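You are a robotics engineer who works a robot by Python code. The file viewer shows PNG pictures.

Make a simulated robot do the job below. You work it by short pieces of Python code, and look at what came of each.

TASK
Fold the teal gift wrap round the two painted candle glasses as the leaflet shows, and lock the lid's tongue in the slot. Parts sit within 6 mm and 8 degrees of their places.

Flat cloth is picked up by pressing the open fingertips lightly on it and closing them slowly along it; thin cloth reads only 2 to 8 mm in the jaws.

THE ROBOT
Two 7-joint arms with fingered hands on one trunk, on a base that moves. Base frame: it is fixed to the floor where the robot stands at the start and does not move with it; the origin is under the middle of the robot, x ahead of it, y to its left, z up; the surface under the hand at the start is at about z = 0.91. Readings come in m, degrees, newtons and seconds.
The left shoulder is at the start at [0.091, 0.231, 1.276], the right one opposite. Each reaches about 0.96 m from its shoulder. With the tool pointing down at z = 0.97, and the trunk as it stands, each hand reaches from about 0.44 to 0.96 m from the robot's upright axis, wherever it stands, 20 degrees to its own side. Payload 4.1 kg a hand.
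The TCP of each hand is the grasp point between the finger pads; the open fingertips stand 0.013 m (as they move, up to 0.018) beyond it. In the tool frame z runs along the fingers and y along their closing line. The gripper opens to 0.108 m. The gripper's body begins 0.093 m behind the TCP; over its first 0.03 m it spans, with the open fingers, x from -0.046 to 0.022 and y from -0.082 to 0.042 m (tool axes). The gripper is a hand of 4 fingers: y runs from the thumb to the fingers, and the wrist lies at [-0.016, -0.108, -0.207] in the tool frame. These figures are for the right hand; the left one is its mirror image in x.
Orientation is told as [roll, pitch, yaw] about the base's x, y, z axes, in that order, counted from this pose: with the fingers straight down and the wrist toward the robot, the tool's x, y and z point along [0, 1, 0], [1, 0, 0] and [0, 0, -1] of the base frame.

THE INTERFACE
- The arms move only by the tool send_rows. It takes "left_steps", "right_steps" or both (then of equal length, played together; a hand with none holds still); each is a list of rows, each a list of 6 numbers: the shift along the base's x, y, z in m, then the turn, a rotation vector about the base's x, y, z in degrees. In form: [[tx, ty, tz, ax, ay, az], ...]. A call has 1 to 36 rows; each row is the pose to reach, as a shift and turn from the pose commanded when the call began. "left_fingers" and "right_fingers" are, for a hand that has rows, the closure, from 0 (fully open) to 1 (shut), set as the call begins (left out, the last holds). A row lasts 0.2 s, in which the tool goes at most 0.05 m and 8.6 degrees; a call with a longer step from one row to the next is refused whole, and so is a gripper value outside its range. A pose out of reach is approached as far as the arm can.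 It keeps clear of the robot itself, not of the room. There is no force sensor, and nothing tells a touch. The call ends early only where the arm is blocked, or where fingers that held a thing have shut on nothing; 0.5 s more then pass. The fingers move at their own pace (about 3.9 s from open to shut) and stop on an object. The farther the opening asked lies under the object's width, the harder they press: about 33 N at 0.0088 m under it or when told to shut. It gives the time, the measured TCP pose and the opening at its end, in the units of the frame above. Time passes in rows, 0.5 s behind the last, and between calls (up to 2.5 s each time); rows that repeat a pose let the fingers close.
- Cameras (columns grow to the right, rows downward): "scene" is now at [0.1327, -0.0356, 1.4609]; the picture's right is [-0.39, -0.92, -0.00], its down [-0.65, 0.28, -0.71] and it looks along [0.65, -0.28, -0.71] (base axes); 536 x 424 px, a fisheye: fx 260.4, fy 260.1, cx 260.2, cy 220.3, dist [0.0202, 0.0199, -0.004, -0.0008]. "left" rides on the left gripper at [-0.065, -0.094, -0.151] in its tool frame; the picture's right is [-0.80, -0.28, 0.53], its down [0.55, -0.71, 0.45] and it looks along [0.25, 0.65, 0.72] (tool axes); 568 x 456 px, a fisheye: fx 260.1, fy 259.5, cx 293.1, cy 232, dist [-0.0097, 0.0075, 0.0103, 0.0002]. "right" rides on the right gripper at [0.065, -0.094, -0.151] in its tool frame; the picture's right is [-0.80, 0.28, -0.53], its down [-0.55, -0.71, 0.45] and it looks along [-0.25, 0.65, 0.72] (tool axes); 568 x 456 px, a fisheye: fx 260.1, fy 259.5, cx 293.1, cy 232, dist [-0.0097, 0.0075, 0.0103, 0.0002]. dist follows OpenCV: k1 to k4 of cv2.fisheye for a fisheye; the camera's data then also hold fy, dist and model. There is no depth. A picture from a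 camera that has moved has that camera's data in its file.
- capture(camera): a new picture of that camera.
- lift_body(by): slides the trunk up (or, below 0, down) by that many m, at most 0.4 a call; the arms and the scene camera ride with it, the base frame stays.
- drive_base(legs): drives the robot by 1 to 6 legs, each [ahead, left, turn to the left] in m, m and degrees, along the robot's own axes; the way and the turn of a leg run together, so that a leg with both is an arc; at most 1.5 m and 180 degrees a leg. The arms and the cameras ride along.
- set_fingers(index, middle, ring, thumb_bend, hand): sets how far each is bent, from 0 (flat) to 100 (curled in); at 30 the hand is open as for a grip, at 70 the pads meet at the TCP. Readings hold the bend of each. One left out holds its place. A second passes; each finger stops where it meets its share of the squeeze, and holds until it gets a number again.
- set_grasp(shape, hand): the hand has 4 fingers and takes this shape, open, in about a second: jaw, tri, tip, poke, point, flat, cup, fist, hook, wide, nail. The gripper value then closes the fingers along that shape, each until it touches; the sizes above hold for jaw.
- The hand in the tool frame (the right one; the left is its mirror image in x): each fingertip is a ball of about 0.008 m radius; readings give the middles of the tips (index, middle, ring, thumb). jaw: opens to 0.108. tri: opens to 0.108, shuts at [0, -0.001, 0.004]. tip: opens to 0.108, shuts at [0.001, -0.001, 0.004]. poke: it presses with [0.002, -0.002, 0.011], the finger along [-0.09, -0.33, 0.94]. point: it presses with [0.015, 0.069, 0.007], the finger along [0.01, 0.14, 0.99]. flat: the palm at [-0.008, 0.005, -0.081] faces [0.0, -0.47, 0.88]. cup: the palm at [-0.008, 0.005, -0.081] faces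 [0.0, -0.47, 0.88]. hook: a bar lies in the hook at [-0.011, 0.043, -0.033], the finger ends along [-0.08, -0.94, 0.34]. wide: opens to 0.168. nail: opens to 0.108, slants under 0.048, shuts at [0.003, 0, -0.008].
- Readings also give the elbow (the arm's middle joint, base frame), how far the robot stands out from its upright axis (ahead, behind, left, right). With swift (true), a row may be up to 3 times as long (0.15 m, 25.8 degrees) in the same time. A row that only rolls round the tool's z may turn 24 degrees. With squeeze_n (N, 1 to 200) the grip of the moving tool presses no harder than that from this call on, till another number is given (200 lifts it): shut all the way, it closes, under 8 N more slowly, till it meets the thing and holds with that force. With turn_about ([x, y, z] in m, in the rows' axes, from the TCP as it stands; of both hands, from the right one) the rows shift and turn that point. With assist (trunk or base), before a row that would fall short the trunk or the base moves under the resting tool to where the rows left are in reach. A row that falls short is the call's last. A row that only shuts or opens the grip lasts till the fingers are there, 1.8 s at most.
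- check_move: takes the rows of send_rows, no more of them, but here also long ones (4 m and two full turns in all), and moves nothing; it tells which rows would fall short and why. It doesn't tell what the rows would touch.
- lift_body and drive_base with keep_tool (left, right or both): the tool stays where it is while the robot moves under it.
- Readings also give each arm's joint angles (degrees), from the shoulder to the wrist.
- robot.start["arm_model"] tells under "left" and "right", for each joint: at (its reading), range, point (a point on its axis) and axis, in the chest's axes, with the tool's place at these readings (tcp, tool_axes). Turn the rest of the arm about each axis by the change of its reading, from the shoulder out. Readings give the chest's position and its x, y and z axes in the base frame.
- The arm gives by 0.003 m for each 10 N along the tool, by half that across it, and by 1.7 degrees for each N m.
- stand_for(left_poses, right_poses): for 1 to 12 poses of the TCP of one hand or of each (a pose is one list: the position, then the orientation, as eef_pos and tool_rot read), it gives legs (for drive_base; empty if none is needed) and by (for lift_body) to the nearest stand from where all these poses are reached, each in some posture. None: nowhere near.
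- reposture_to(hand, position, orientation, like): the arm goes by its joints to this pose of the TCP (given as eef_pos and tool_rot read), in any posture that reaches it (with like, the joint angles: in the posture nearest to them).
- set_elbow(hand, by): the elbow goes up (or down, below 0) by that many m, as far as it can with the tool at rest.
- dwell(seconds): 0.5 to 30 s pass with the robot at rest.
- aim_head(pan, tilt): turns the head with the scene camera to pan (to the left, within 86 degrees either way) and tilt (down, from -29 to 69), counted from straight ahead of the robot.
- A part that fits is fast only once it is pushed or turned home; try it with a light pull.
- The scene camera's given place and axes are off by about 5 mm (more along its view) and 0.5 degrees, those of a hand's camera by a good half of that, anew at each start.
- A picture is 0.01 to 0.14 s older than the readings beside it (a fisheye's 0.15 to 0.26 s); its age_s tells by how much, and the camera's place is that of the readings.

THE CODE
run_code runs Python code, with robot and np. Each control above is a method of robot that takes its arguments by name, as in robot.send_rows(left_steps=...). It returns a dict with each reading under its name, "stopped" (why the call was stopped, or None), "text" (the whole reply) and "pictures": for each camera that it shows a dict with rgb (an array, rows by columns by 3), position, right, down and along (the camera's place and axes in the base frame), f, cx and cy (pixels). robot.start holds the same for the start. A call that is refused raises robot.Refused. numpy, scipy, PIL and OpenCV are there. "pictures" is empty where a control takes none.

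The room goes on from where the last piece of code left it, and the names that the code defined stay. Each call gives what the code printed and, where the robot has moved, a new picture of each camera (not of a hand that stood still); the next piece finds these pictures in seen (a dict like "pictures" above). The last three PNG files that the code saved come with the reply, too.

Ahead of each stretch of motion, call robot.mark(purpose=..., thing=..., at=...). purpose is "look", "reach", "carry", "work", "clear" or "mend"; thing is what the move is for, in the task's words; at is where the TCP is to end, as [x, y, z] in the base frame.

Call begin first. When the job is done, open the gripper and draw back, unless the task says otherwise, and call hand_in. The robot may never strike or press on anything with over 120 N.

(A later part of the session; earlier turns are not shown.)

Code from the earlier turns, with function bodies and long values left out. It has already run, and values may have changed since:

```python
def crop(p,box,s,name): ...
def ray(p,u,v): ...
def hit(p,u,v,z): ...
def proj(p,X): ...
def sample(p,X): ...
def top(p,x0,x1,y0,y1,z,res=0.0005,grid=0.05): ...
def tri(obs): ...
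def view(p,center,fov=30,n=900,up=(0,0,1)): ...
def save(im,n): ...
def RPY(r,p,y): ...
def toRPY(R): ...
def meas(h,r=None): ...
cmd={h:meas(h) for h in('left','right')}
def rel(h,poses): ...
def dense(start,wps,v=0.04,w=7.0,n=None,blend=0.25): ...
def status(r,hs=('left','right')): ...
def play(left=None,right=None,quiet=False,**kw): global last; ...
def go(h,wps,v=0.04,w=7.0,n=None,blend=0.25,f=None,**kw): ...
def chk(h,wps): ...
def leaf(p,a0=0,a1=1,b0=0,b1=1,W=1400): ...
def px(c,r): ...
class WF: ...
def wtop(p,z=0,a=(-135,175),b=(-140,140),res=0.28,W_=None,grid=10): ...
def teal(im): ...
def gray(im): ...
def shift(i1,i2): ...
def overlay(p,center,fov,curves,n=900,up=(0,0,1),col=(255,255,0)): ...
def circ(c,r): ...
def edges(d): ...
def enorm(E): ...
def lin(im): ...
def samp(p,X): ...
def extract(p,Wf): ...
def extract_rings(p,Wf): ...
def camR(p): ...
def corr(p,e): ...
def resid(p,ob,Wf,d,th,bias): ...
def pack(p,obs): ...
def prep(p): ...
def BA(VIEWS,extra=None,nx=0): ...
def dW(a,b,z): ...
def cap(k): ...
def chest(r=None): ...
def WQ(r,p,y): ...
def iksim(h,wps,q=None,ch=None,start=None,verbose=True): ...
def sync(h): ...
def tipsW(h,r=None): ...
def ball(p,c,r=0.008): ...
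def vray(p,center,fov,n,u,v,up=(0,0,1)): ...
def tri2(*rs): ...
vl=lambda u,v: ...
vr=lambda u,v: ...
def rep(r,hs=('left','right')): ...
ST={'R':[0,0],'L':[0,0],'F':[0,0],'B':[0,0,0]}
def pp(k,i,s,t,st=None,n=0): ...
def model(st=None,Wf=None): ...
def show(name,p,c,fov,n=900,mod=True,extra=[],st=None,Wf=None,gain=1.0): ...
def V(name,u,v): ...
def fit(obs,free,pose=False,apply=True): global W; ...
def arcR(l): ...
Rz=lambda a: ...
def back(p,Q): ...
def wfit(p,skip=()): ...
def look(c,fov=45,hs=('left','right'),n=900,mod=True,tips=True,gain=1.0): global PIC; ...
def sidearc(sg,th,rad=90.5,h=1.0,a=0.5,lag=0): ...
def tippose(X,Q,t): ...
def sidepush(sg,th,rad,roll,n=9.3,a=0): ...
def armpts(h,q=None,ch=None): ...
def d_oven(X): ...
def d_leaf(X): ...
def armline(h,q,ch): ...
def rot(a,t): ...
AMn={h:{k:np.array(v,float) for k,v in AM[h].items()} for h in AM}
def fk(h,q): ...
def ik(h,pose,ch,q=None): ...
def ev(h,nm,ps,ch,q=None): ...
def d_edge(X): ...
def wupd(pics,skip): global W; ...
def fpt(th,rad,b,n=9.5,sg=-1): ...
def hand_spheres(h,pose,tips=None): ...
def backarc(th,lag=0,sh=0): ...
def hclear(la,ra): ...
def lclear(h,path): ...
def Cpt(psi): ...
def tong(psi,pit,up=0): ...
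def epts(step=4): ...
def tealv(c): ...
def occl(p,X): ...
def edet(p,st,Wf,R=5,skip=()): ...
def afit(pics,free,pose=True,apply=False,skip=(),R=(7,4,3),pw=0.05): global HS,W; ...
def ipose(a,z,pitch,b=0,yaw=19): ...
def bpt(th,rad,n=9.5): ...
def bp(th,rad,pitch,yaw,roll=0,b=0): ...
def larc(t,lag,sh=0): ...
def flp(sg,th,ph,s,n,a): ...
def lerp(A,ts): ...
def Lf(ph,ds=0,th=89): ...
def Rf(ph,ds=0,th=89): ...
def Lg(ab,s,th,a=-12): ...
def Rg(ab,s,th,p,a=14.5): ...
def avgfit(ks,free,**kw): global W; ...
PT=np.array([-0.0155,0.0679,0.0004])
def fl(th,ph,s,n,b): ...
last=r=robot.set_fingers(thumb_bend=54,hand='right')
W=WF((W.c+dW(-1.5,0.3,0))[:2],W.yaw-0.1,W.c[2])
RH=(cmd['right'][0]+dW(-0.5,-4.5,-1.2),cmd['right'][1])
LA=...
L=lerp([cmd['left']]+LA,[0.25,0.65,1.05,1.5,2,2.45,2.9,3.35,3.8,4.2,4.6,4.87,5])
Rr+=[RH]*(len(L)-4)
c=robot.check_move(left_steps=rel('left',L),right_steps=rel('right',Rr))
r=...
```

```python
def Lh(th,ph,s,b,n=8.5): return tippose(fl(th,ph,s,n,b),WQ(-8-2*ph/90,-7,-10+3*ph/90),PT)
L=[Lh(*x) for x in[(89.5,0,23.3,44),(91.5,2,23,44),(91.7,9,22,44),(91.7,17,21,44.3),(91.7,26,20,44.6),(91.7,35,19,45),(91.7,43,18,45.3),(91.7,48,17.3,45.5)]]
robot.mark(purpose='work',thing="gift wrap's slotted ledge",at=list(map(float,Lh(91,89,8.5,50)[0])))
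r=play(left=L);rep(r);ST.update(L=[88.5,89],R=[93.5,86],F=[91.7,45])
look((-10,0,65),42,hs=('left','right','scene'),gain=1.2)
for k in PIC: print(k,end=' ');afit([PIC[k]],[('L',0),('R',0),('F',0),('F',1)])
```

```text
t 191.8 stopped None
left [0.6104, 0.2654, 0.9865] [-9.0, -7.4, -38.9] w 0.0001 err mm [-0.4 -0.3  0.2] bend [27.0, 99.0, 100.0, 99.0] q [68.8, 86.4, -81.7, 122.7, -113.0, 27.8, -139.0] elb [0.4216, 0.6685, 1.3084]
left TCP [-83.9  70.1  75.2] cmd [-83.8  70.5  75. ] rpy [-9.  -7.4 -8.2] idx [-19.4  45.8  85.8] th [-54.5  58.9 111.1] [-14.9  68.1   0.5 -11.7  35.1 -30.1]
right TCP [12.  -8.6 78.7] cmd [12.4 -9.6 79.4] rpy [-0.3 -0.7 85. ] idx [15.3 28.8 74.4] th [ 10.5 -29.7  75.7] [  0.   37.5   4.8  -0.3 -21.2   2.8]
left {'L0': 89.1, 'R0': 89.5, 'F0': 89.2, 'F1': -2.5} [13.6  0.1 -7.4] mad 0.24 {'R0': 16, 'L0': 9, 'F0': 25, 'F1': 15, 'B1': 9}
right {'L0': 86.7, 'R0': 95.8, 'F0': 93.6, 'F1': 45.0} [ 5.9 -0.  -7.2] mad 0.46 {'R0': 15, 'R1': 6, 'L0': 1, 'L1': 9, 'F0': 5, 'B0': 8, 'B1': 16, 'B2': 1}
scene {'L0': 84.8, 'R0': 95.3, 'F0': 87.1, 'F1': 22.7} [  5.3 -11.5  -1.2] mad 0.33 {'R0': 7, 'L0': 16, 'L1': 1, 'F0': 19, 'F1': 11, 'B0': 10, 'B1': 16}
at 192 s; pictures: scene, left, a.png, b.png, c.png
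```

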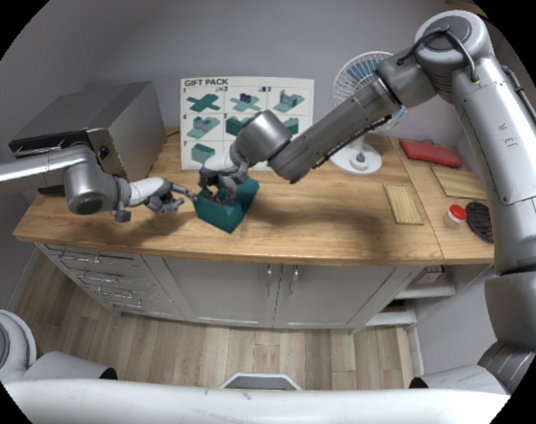

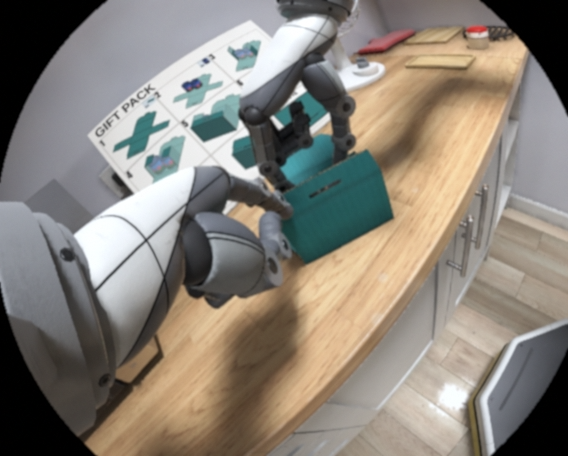

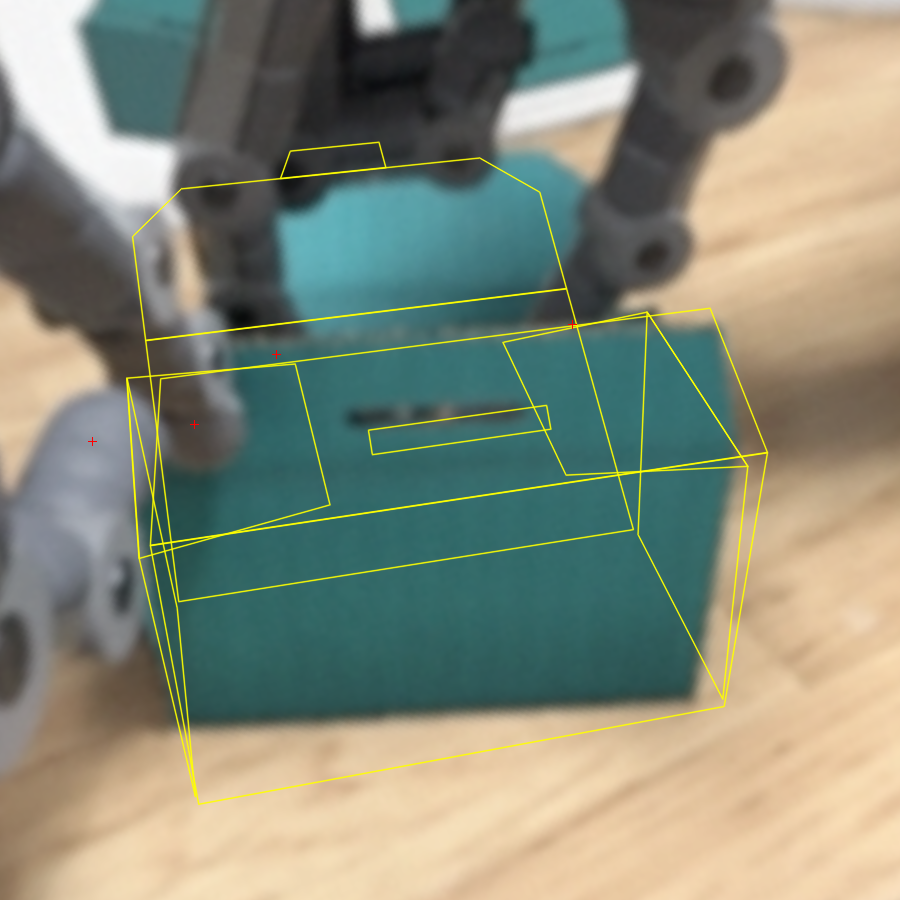

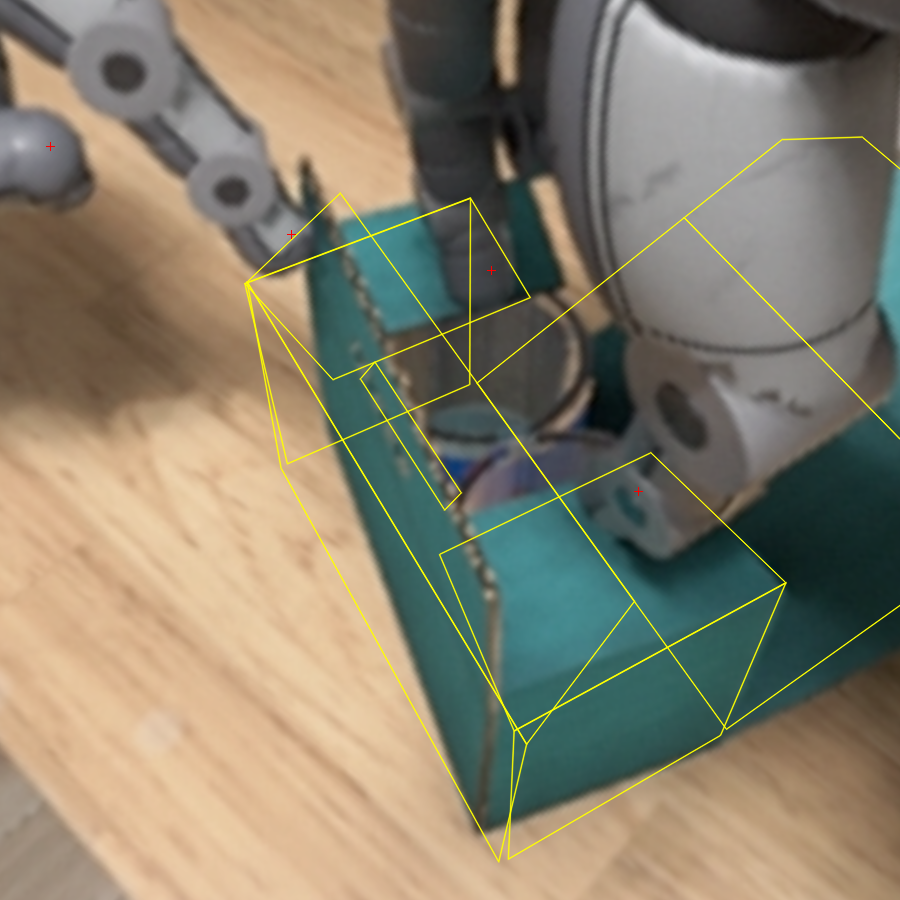

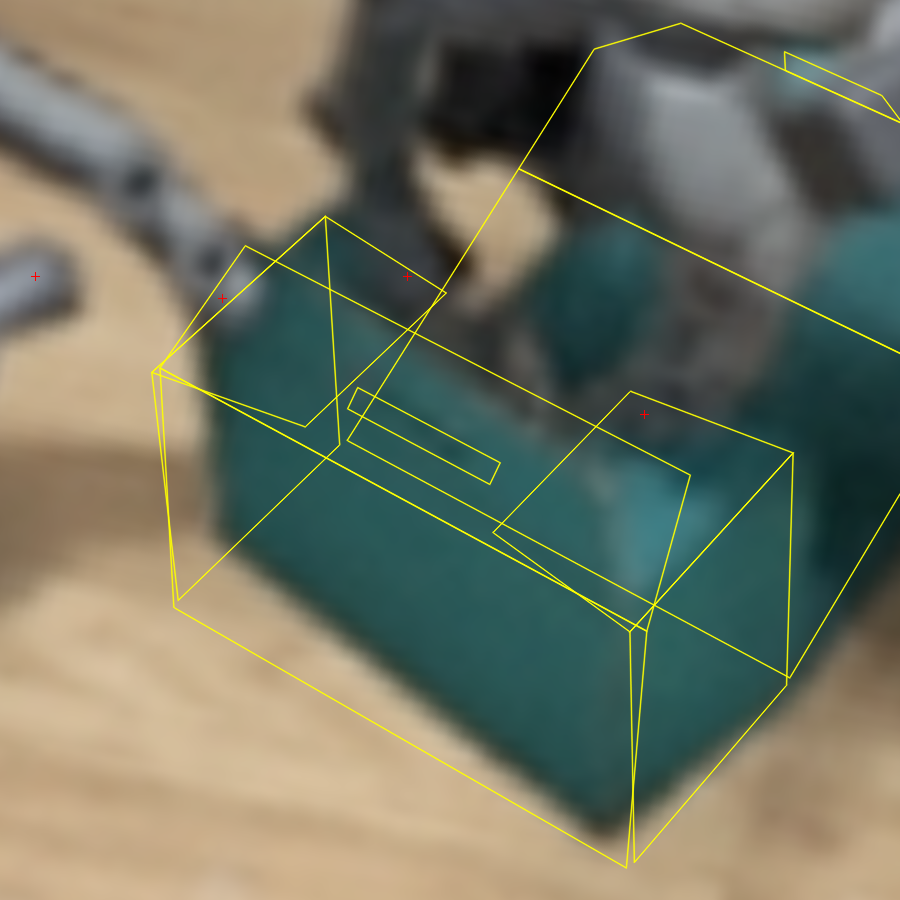

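```python
W=WF((W.c+dW(9.5,0,0))[:2],W.yaw-7.3,W.c[2]);ST.update(L=[88,89],R=[93,86],F=[91,0])
for k in PIC: print(k,end=' ');afit([PIC[k]],[('L',0),('R',0),('F',0),('F',1)])
rep(last)
show('a',PIC['right'],(-30,42,88),14,gain=1.3,mod=False,extra=[[tipsW('left')[0]]]);show('b',PIC['right'],(-10,0,65),45,gain=1.3);show('c',PIC['left'],(-30,42,88),16,gain=1.3,mod=False,extra=[[tipsW('left')[0]]])
print(W.inv(PIC['right']['position']),W.inv(PIC['left']['position']))
```

```text
left {'L0': 89.4, 'R0': 89.5, 'F0': 89.2, 'F1': -2.8} [ 4.1  0.7 -0.1] mad 0.23 {'R0': 16, 'L0': 8, 'F0': 24, 'F1': 15, 'B1': 8}
right {'L0': 88.0, 'R0': 91.2, 'F0': 90.1, 'F1': 3.7} [-3.   1.4 -1.3] mad 0.37 {'R0': 18, 'R1': 6, 'L0': 15, 'L1': 8, 'F0': 21, 'F1': 23, 'B0': 9, 'B1': 15, 'B2': 1}
scene {'L0': 88.6, 'R0': 72.8, 'F0': 91.8, 'F1': -2.5} [ 0.6  0.3 -1.3] mad 0.14 {'R0': 10, 'L0': 13, 'F0': 15, 'F1': 10, 'B0': 8, 'B1': 16, 'B2': 1}
left TCP [-101.6   57.6   75.2] cmd [-101.5   58.1   75. ] rpy [-9.  -7.4 -0.9] idx [-34.5  41.7  85.8] th [-70.9  50.3 111.1] [-14.9  68.1   0.5 -11.7  35.1 -30.1]
right TCP [ 3.6 -8.2 78.7] cmd [ 4.1 -9.1 79.4] rpy [-0.3 -0.7 92.3] idx [ 2.1 29.3 74.4] th [  4.7 -29.4  75.7] [  0.   37.5   4.8  -0.3 -21.2   2.8]
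[ -61.0726 -108.2691  228.0637] [-212.7287   17.0268  217.9495]
at 192 s; pictures: a.png, b.png, c.png
```

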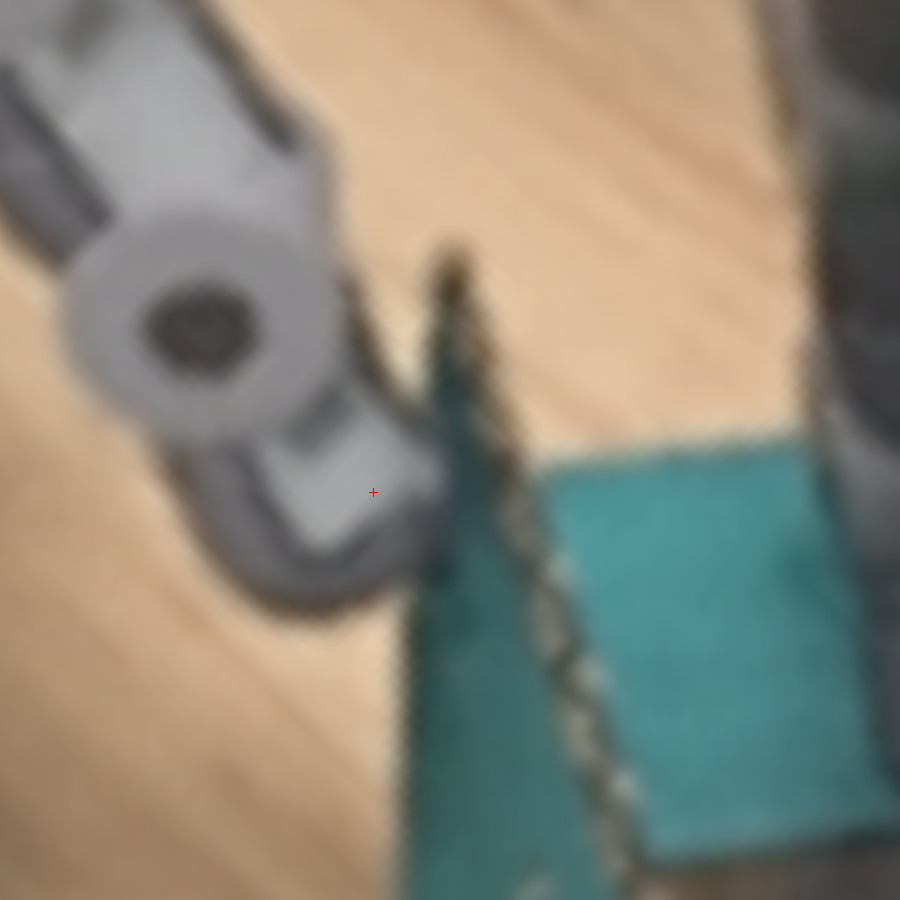

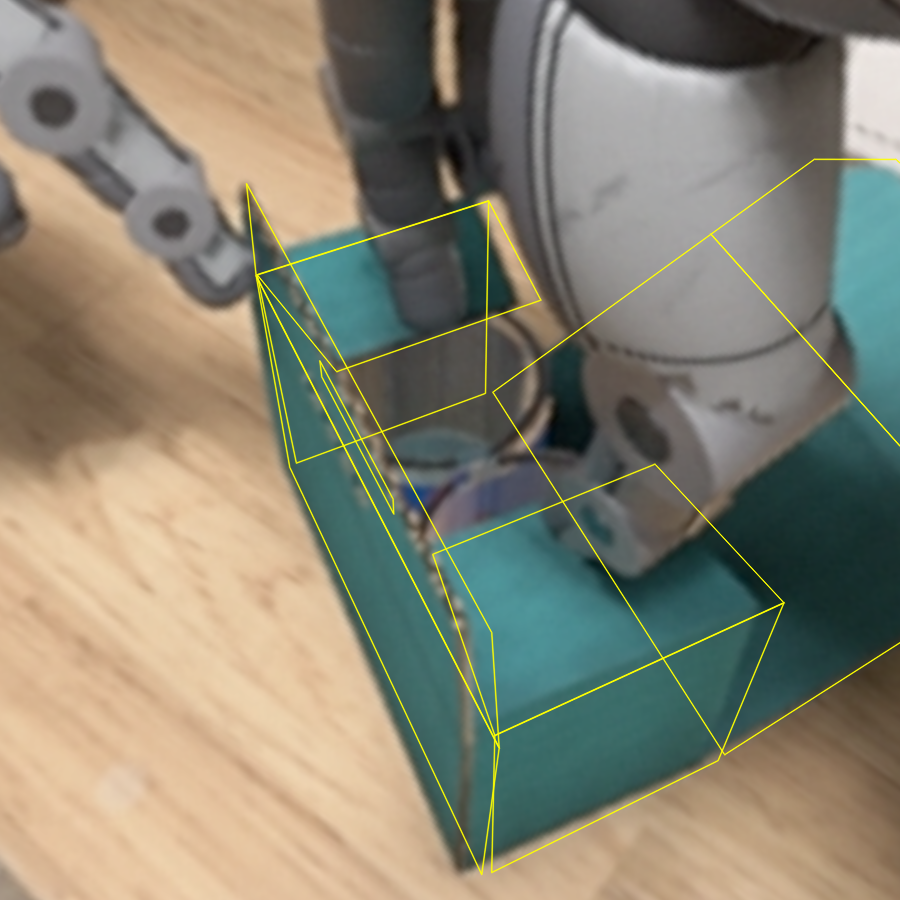

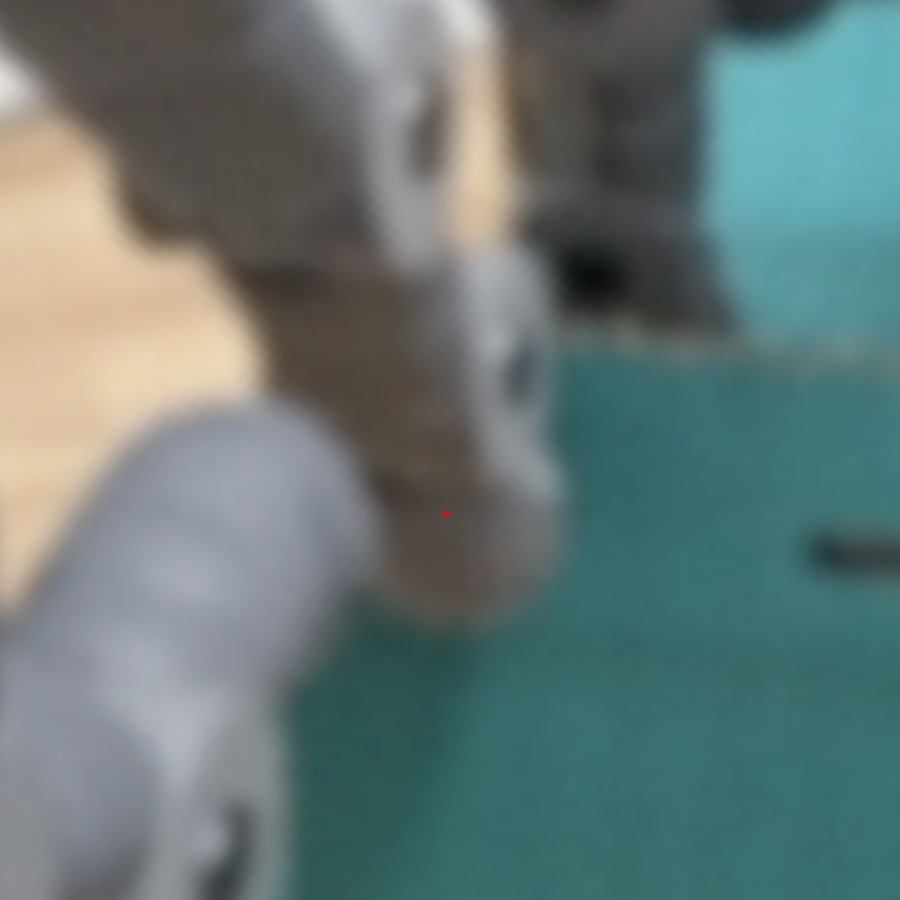

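```python
W=WF((W.c+dW(0.3,0.7,0))[:2],W.yaw-0.9,W.c[2])
p,Q=cmd['right'];tp=np.array(last['right_fingertips']);mid=(tp[0]+tp[3])/2;RG=np.array([-0.028,0.062,0])
o0=toRPY(W.R.T@Q);print(o0,W.inv(p+Q@mid))
for dr,dp in[(0,0),(5,2),(8,1.5),(12,0.5),(0,4)]:
    Qn=WQ(o0[0]+dr,o0[1]+dp,o0[2]);pn=p+Q@tp[3]-Qn@tp[3]
    print(dr,dp,[W.inv(pn+Qn@t).round(1).tolist() for t in(tp[0],tp[3],RG)]);ev('right',(dr,dp),(pn,Qn),chest(),last['right_joint angles'])
print(AMn['right']['range'])
```

```text
[ 0.  -0.8 93.1] [ 3.6786 -1.5787 75.7458]
0 0 [[1.9, 27.7, 75.2], [5.4, -30.9, 76.3], [28.6, 53.6, 80.3]]
   r (0, 0)         [ 111.   30. -124.  106.   39.  -10.   80.] e0.000 marg 23 oven 0.37 leaf 0.31 trunk 0.51 [ 0.46 -0.18  1.4 ]
5 2 [[1.8, 27.6, 73.1], [5.4, -30.9, 76.3], [28.7, 53.7, 75.0]]
   r (5, 2)         [ 114.   27. -129.  103.   46.   -1.   79.] e0.000 marg 18 oven 0.37 leaf 0.29 trunk 0.51 [ 0.45 -0.16  1.42]
8 1.5 [[1.7, 27.7, 73.7], [5.4, -30.9, 76.3], [28.7, 53.7, 74.2]]
   r (8, 1.5)       [ 114.   27. -131.  101.   44.    4.   83.] e0.000 marg 16 oven 0.37 leaf 0.28 trunk 0.52 [ 0.46 -0.16  1.42]
12 0.5 [[1.5, 27.7, 74.7], [5.4, -30.9, 76.3], [28.6, 53.7, 73.8]]
   r (12, 0.5)      [ 112.   27. -131.   99.   40.    9.   88.] e0.000 marg 16 oven 0.38 leaf 0.27 trunk 0.53 [ 0.46 -0.17  1.41]
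0 4 [[2.0, 27.5, 71.1], [5.4, -30.9, 76.3], [28.6, 53.7, 74.5]]
   r (0, 4)         [ 116.   26. -128.  105.   50.   -7.   75.] e0.000 marg 19 oven 0.36 leaf 0.30 trunk 0.50 [ 0.45 -0.15  1.43]
[[ -66.  170.]
 [ -23.  147.]
 [-147.  147.]
 [   2.  144.]
 [-164.  164.]
 [-115.  115.]
 [-172.  172.]]
at 192 s; pictures: none, as the robot has not moved
```

```python
robot.mark(purpose='work',thing="gift wrap's left end wall",at=list(map(float,cmd['right'][0])))
last=r=robot.set_fingers(ring=30,hand='right');status(r);rep(r);print(r['right_fingertips'],W.inv(tipsW('right')).round(1))
```

```text
t 193.1 stopped None
left [0.6104, 0.2651, 0.9864] [-9.0, -7.3, -38.9] w 0.0001 err mm [-0.4 -0.6  0.1] bend [27.0, 99.0, 100.0, 99.0] q [68.8, 86.3, -81.7, 122.7, -113.0, 27.9, -139.0] elb [0.4216, 0.6685, 1.3084]
right [0.6528, 0.1487, 0.99] [-0.3, -0.7, 54.3] w 0.044 err mm [ 0.1  0.9 -0.7] bend [47.0, 94.0, 87.0, 59.0] q [111.3, 29.1, -124.6, 105.8, 34.8, -9.8, 84.7] elb [0.4571, -0.1848, 1.4046]
left TCP [-102.6   55.1   75.1] cmd [-102.7   55.8   75. ] rpy [-9.  -7.3 -0. ] idx [-35.3  40.2  85.6] th [-71.8  48.2 110.9] [-14.9  68.1   0.5 -11.7  35.1 -30.1]
right TCP [ 3.5 -9.  78.7] cmd [ 4.  -9.8 79.4] rpy [-0.3 -0.7 93.2] idx [ 1.4 28.5 74.4] th [  5.  -30.1  75.7] [  0.   37.5   4.8  -0.3 -21.2   2.8]
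[[0.0, 0.0375, 0.0048], [-0.0088, -0.0041, -0.0527], [-0.0289, -0.0057, -0.0463], [-0.0003, -0.0212, 0.0028]] [[  1.4  28.5  74.4]
 [ 12.3 -13.2 131.4]
 [ 32.5 -13.6 125.1]
 [  5.  -30.1  75.7]]
at 193 s; pictures: scene
```

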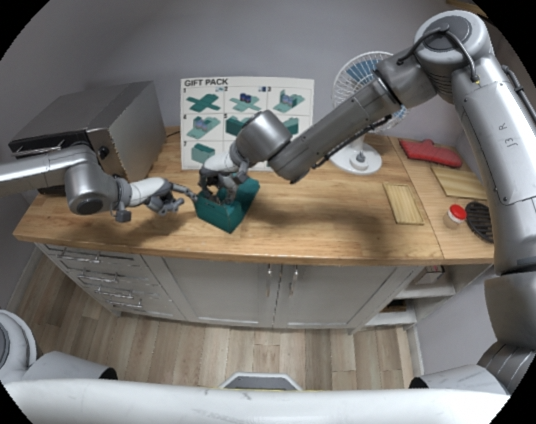

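```python
look((10,30,70),36,hs=('left','right','scene'),gain=1.3,mod=False)
```

```text
at 194 s; pictures: a.png, b.png, c.png
```

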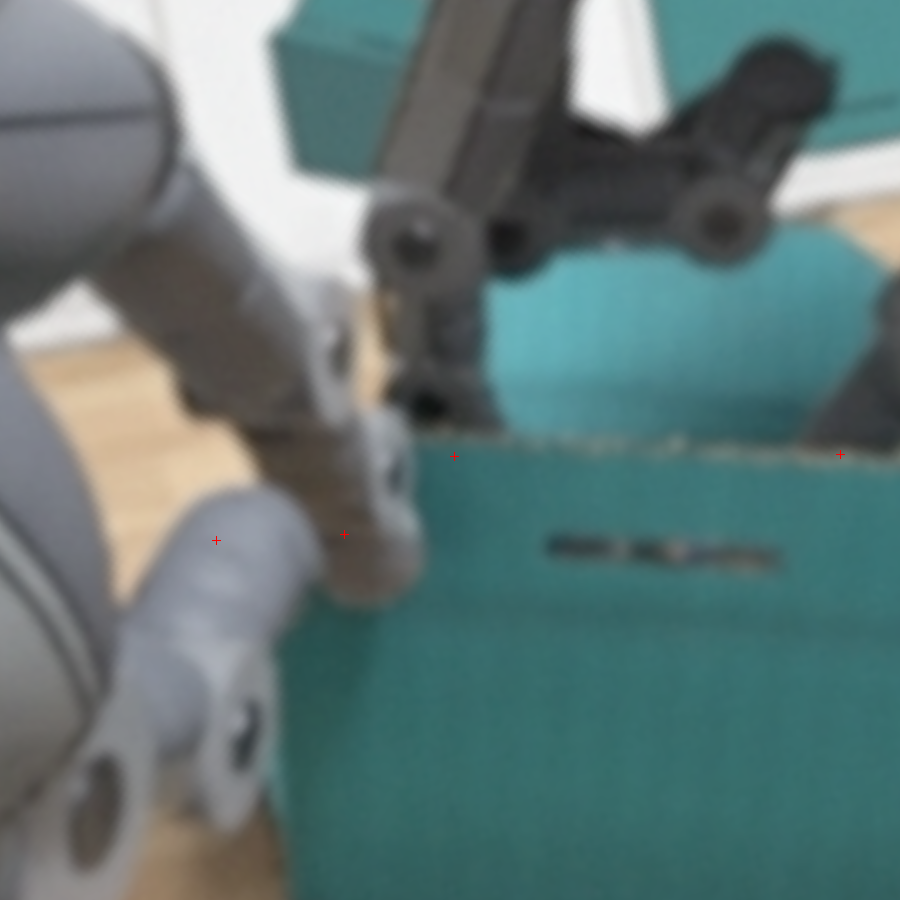

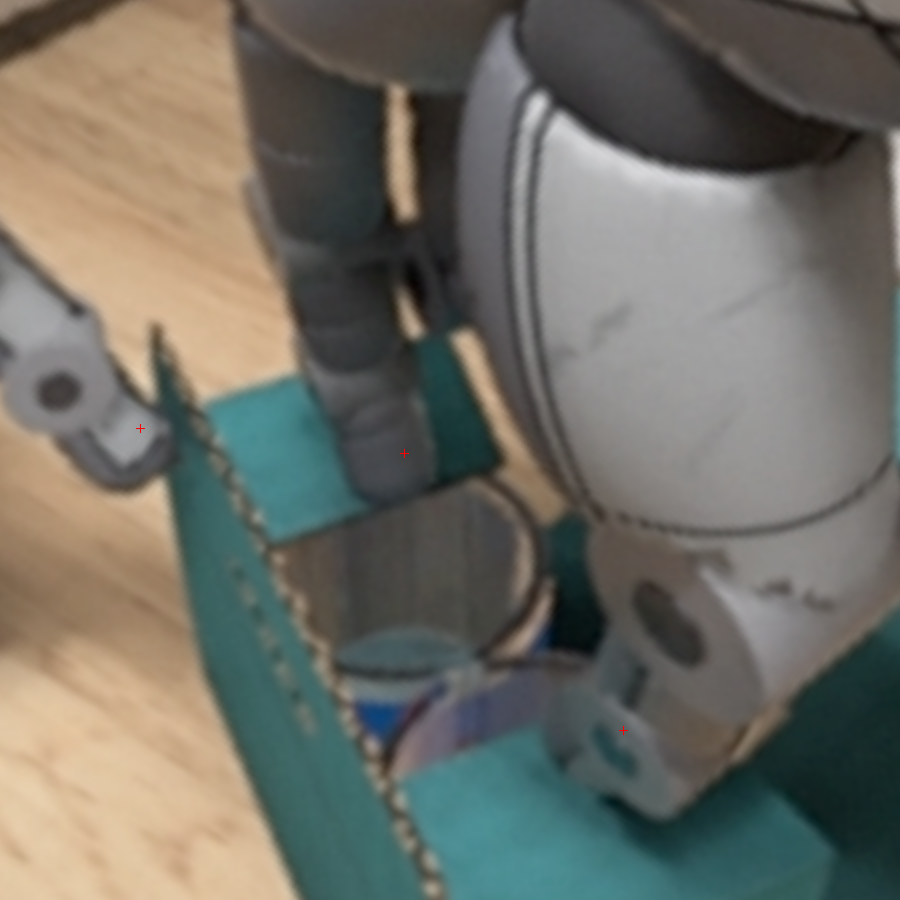

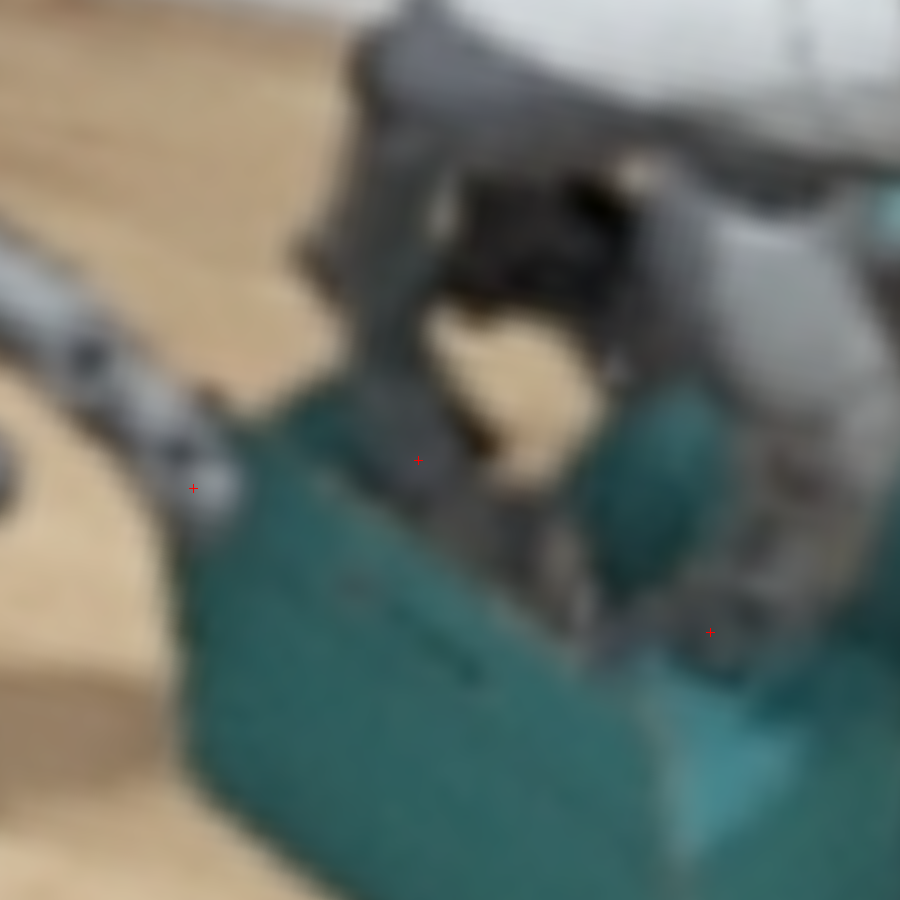

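```python
p,Q=cmd['left']
robot.mark(purpose='work',thing="gift wrap's slotted ledge",at=list(map(float,p+dW(-1,2,8))))
r=play(left=[(p+dW(*d),Q) for d in[(-1,0.5,2),(-1.5,1.5,6),(-1,2,8)]]);status(r,('right',));rep(r);print(r['right_fingertips'],W.inv(tipsW('right')).round(1))
```

```text
t 194.7 stopped None
left [0.611, 0.2679, 0.9932] [-9.0, -7.3, -39.1] w 0.1038 err mm [-0.2  0.  -1.1] bend [27.0, 99.0, 100.0, 99.0] q [69.6, 87.1, -81.8, 122.7, -110.7, 27.9, -140.9] elb [0.4163, 0.6699, 1.3112]
t 194.7 stopped None
right [0.6528, 0.1487, 0.99] [-0.3, -0.7, 54.3] w 0.044 err mm [ 0.1  0.9 -0.7] bend [47.0, 94.0, 77.0, 59.0] q [111.3, 29.1, -124.6, 105.8, 34.8, -9.8, 84.7] elb [0.4571, -0.1848, 1.4046]
left TCP [-103.8   57.6   81.9] cmd [-103.7   57.8   83. ] rpy [-9.  -7.3 -0.2] idx [-37.3  43.8  93. ] th [-73.1  50.7 117.7] [-13.8  67.5  -0.4 -11.7  35.1 -30.1]
right TCP [ 3.5 -9.  78.7] cmd [ 4.  -9.8 79.4] rpy [-0.3 -0.7 93.2] idx [ 1.4 28.5 74.4] th [  5.  -30.1  75.7] [  0.   37.5   4.8  -0.3 -21.2   2.8]
[[0.0, 0.0375, 0.0048], [-0.0088, -0.0041, -0.0527], [-0.0288, 0.0076, -0.0286], [-0.0003, -0.0212, 0.0028]] [[  1.4  28.5  74.4]
 [ 12.3 -13.2 131.4]
 [ 31.7  -0.1 107.6]
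 [  5.  -30.1  75.7]]
at 195 s; pictures: scene, left
```

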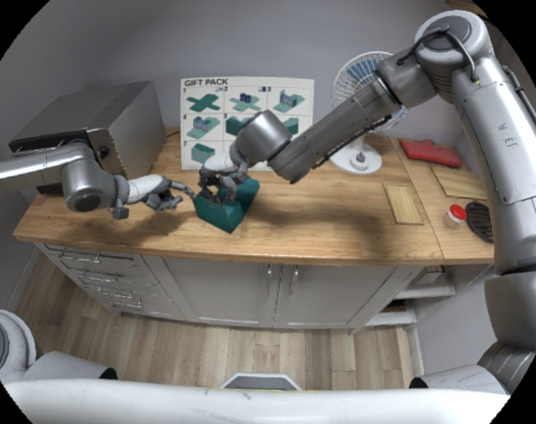

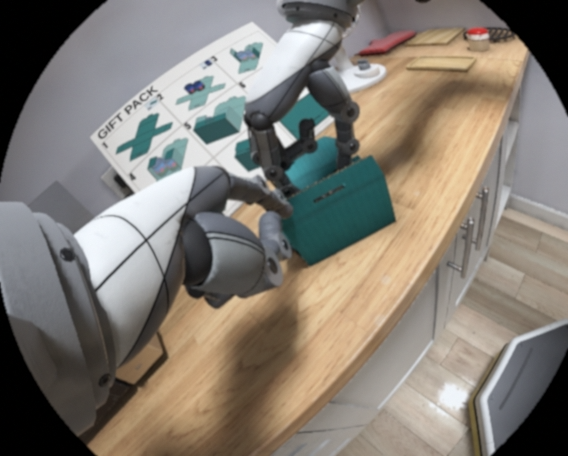

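```python
last=r=robot.dwell(seconds=3.0);status(r,('right',));print(r['right_fingertips'],W.inv(tipsW('right')).round(1))
look((10,30,70),36,hs=('left','right','scene'),gain=1.3,mod=False)
```

```text
t 199.2 stopped None
right [0.6528, 0.1488, 0.99] [-0.2, -0.8, 54.4] w 0.044 err mm [ 0.1  1.  -0.7] bend [47.0, 94.0, 77.0, 59.0] q [111.3, 29.1, -124.6, 105.8, 34.8, -9.8, 84.7] elb [0.4571, -0.1848, 1.4046]
[[0.0, 0.0375, 0.0048], [-0.0088, -0.0041, -0.0527], [-0.0288, 0.0076, -0.0286], [-0.0003, -0.0212, 0.0028]] [[  1.3  28.6  74.5]
 [ 12.3 -13.2 131.4]
 [ 31.7  -0.1 107.5]
 [  4.9 -30.   75.6]]
at 199 s; pictures: scene, left, a.png, b.png, c.png
```

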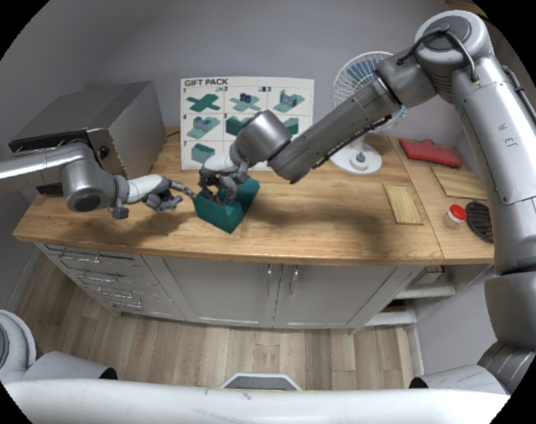

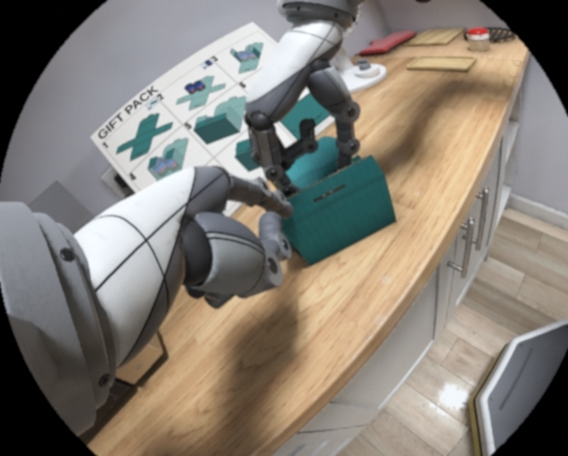

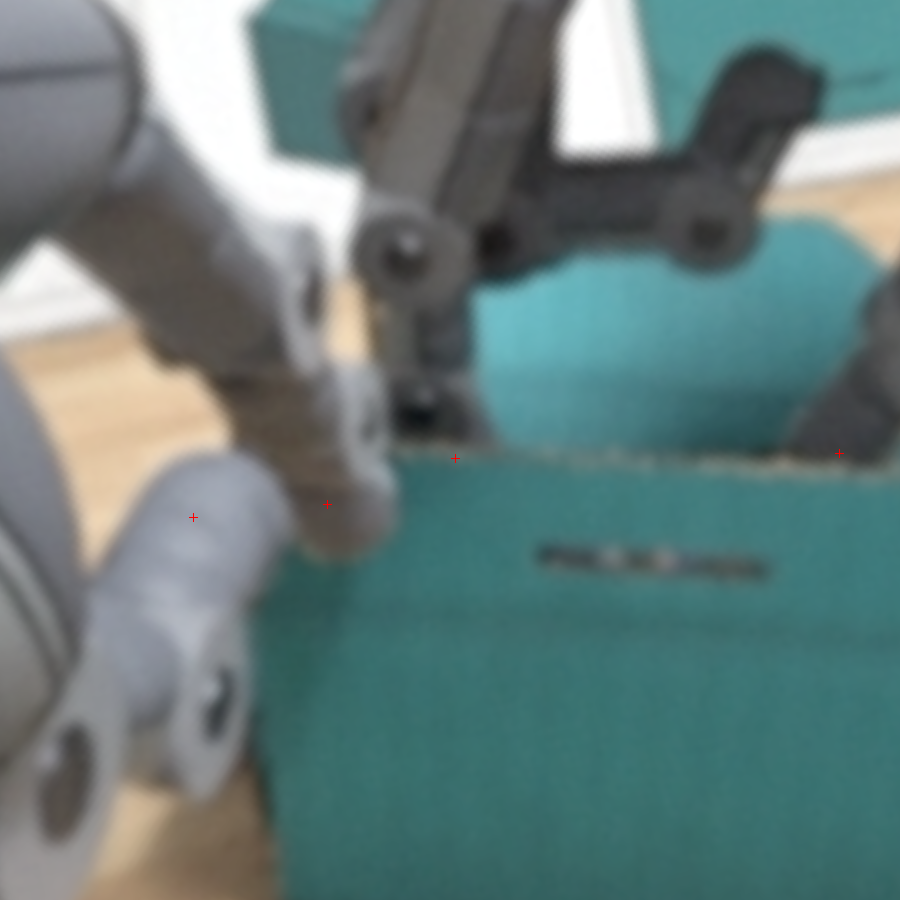

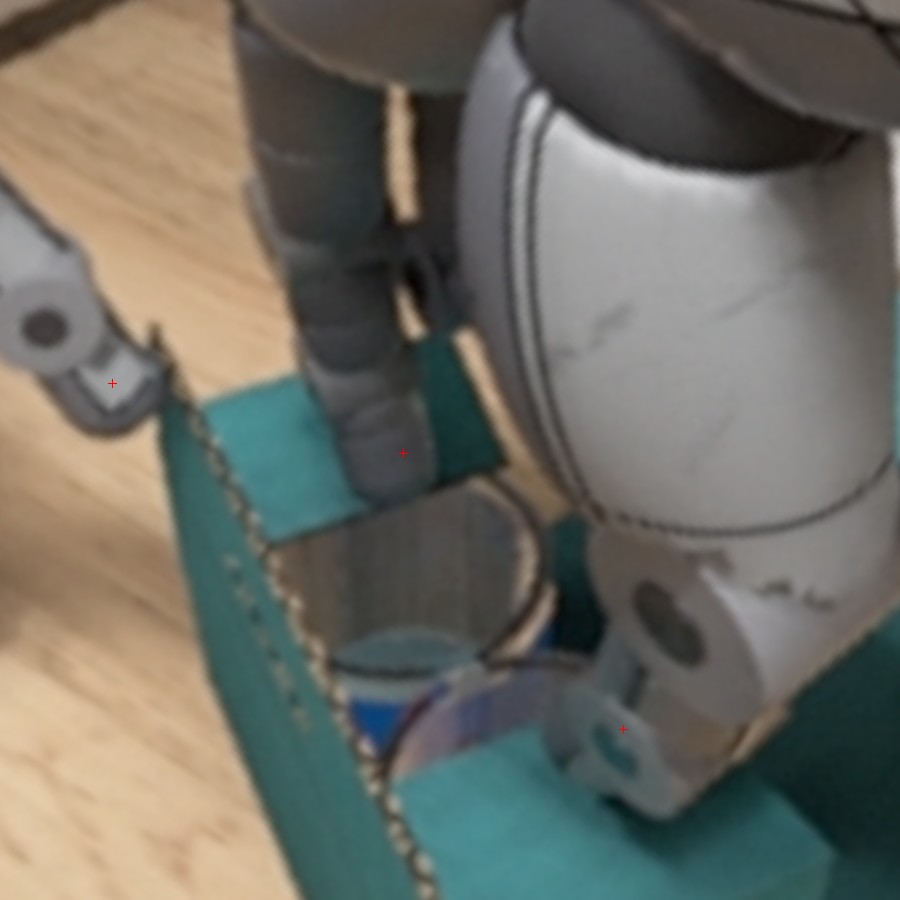

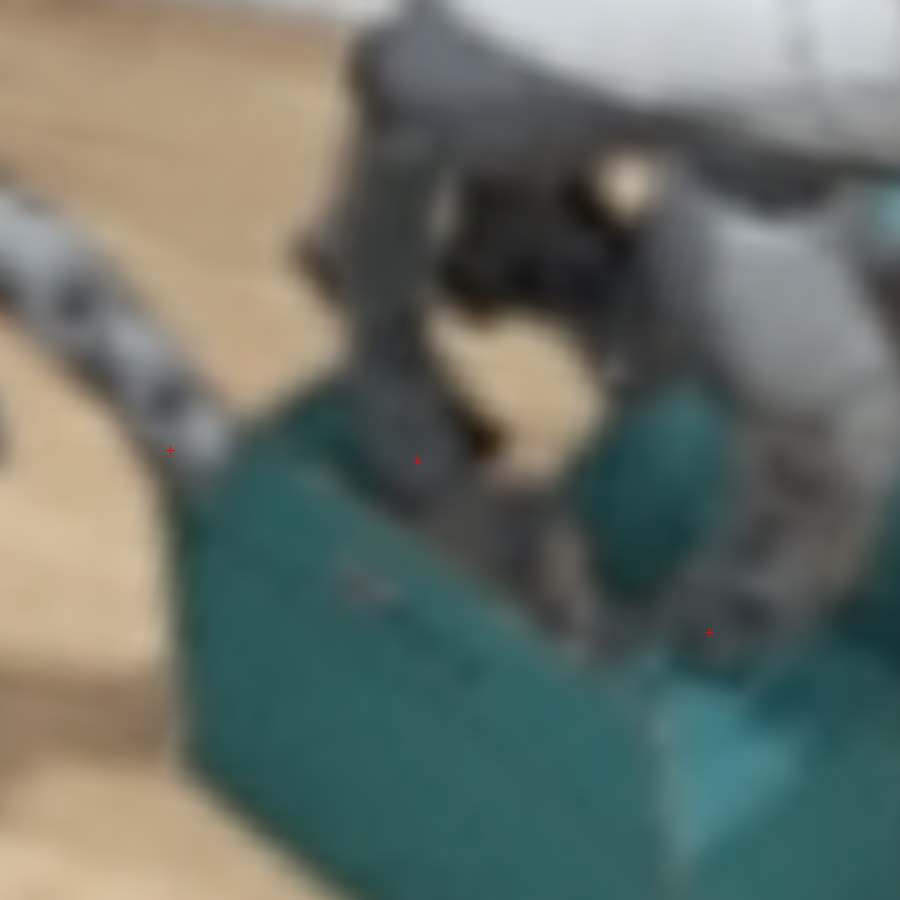

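```python
p,Q=cmd['left']
r=play(left=[(p+dW(*d),Q) for d in[(0,0,1.5),(2,0,1),(4.5,0,-0.5),(7,0,-2)]]);rep(r)
ST.update(F=[91.5,6])
look((-10,15,70),36,hs=('left','right'),gain=1.3,mod=False)
for k in PIC: print(k,end=' ');afit([PIC[k]],[('L',0),('R',0),('F',0),('F',1)])
```

```text
t 200.3 stopped None
left [0.6159, 0.2631, 0.9906] [-9.0, -7.4, -39.0] w 0.104 err mm [-0.8 -0.4 -1.7] bend [28.0, 99.0, 100.0, 99.0] q [69.5, 86.1, -81.7, 121.7, -110.9, 28.0, -140.7] elb [0.4235, 0.6658, 1.3083]
left TCP [-97.   57.   79.3] cmd [-96.7  57.8  81. ] rpy [-9.  -7.4 -0.1] idx [-30.4  41.5  90.8] th [-66.3  50.1 115.2] [-15.6  67.6  -0.3 -11.7  35.1 -30.1]
right TCP [ 3.6 -8.9 78.7] cmd [ 4.  -9.8 79.4] rpy [-0.2 -0.8 93.3] idx [ 1.5 28.6 74.5] th [  5.1 -30.   75.6] [  0.   37.5   4.8  -0.3 -21.2   2.8]
left {'L0': 88.6, 'R0': 89.9, 'F0': 89.0, 'F1': 3.0} [ 6.1 -1.5 -3.1] mad 0.15 {'R0': 16, 'L0': 9, 'F0': 25, 'F1': 14, 'B1': 9}
right {'L0': 88.2, 'R0': 91.6, 'F0': 90.1, 'F1': 4.6} [ 0.   1.1 -3.4] mad 0.41 {'R0': 15, 'R1': 6, 'L0': 14, 'L1': 4, 'F0': 20, 'F1': 23, 'B0': 8, 'B1': 15, 'B2': 1}
at 200 s; pictures: scene, left, a.png, b.png
```

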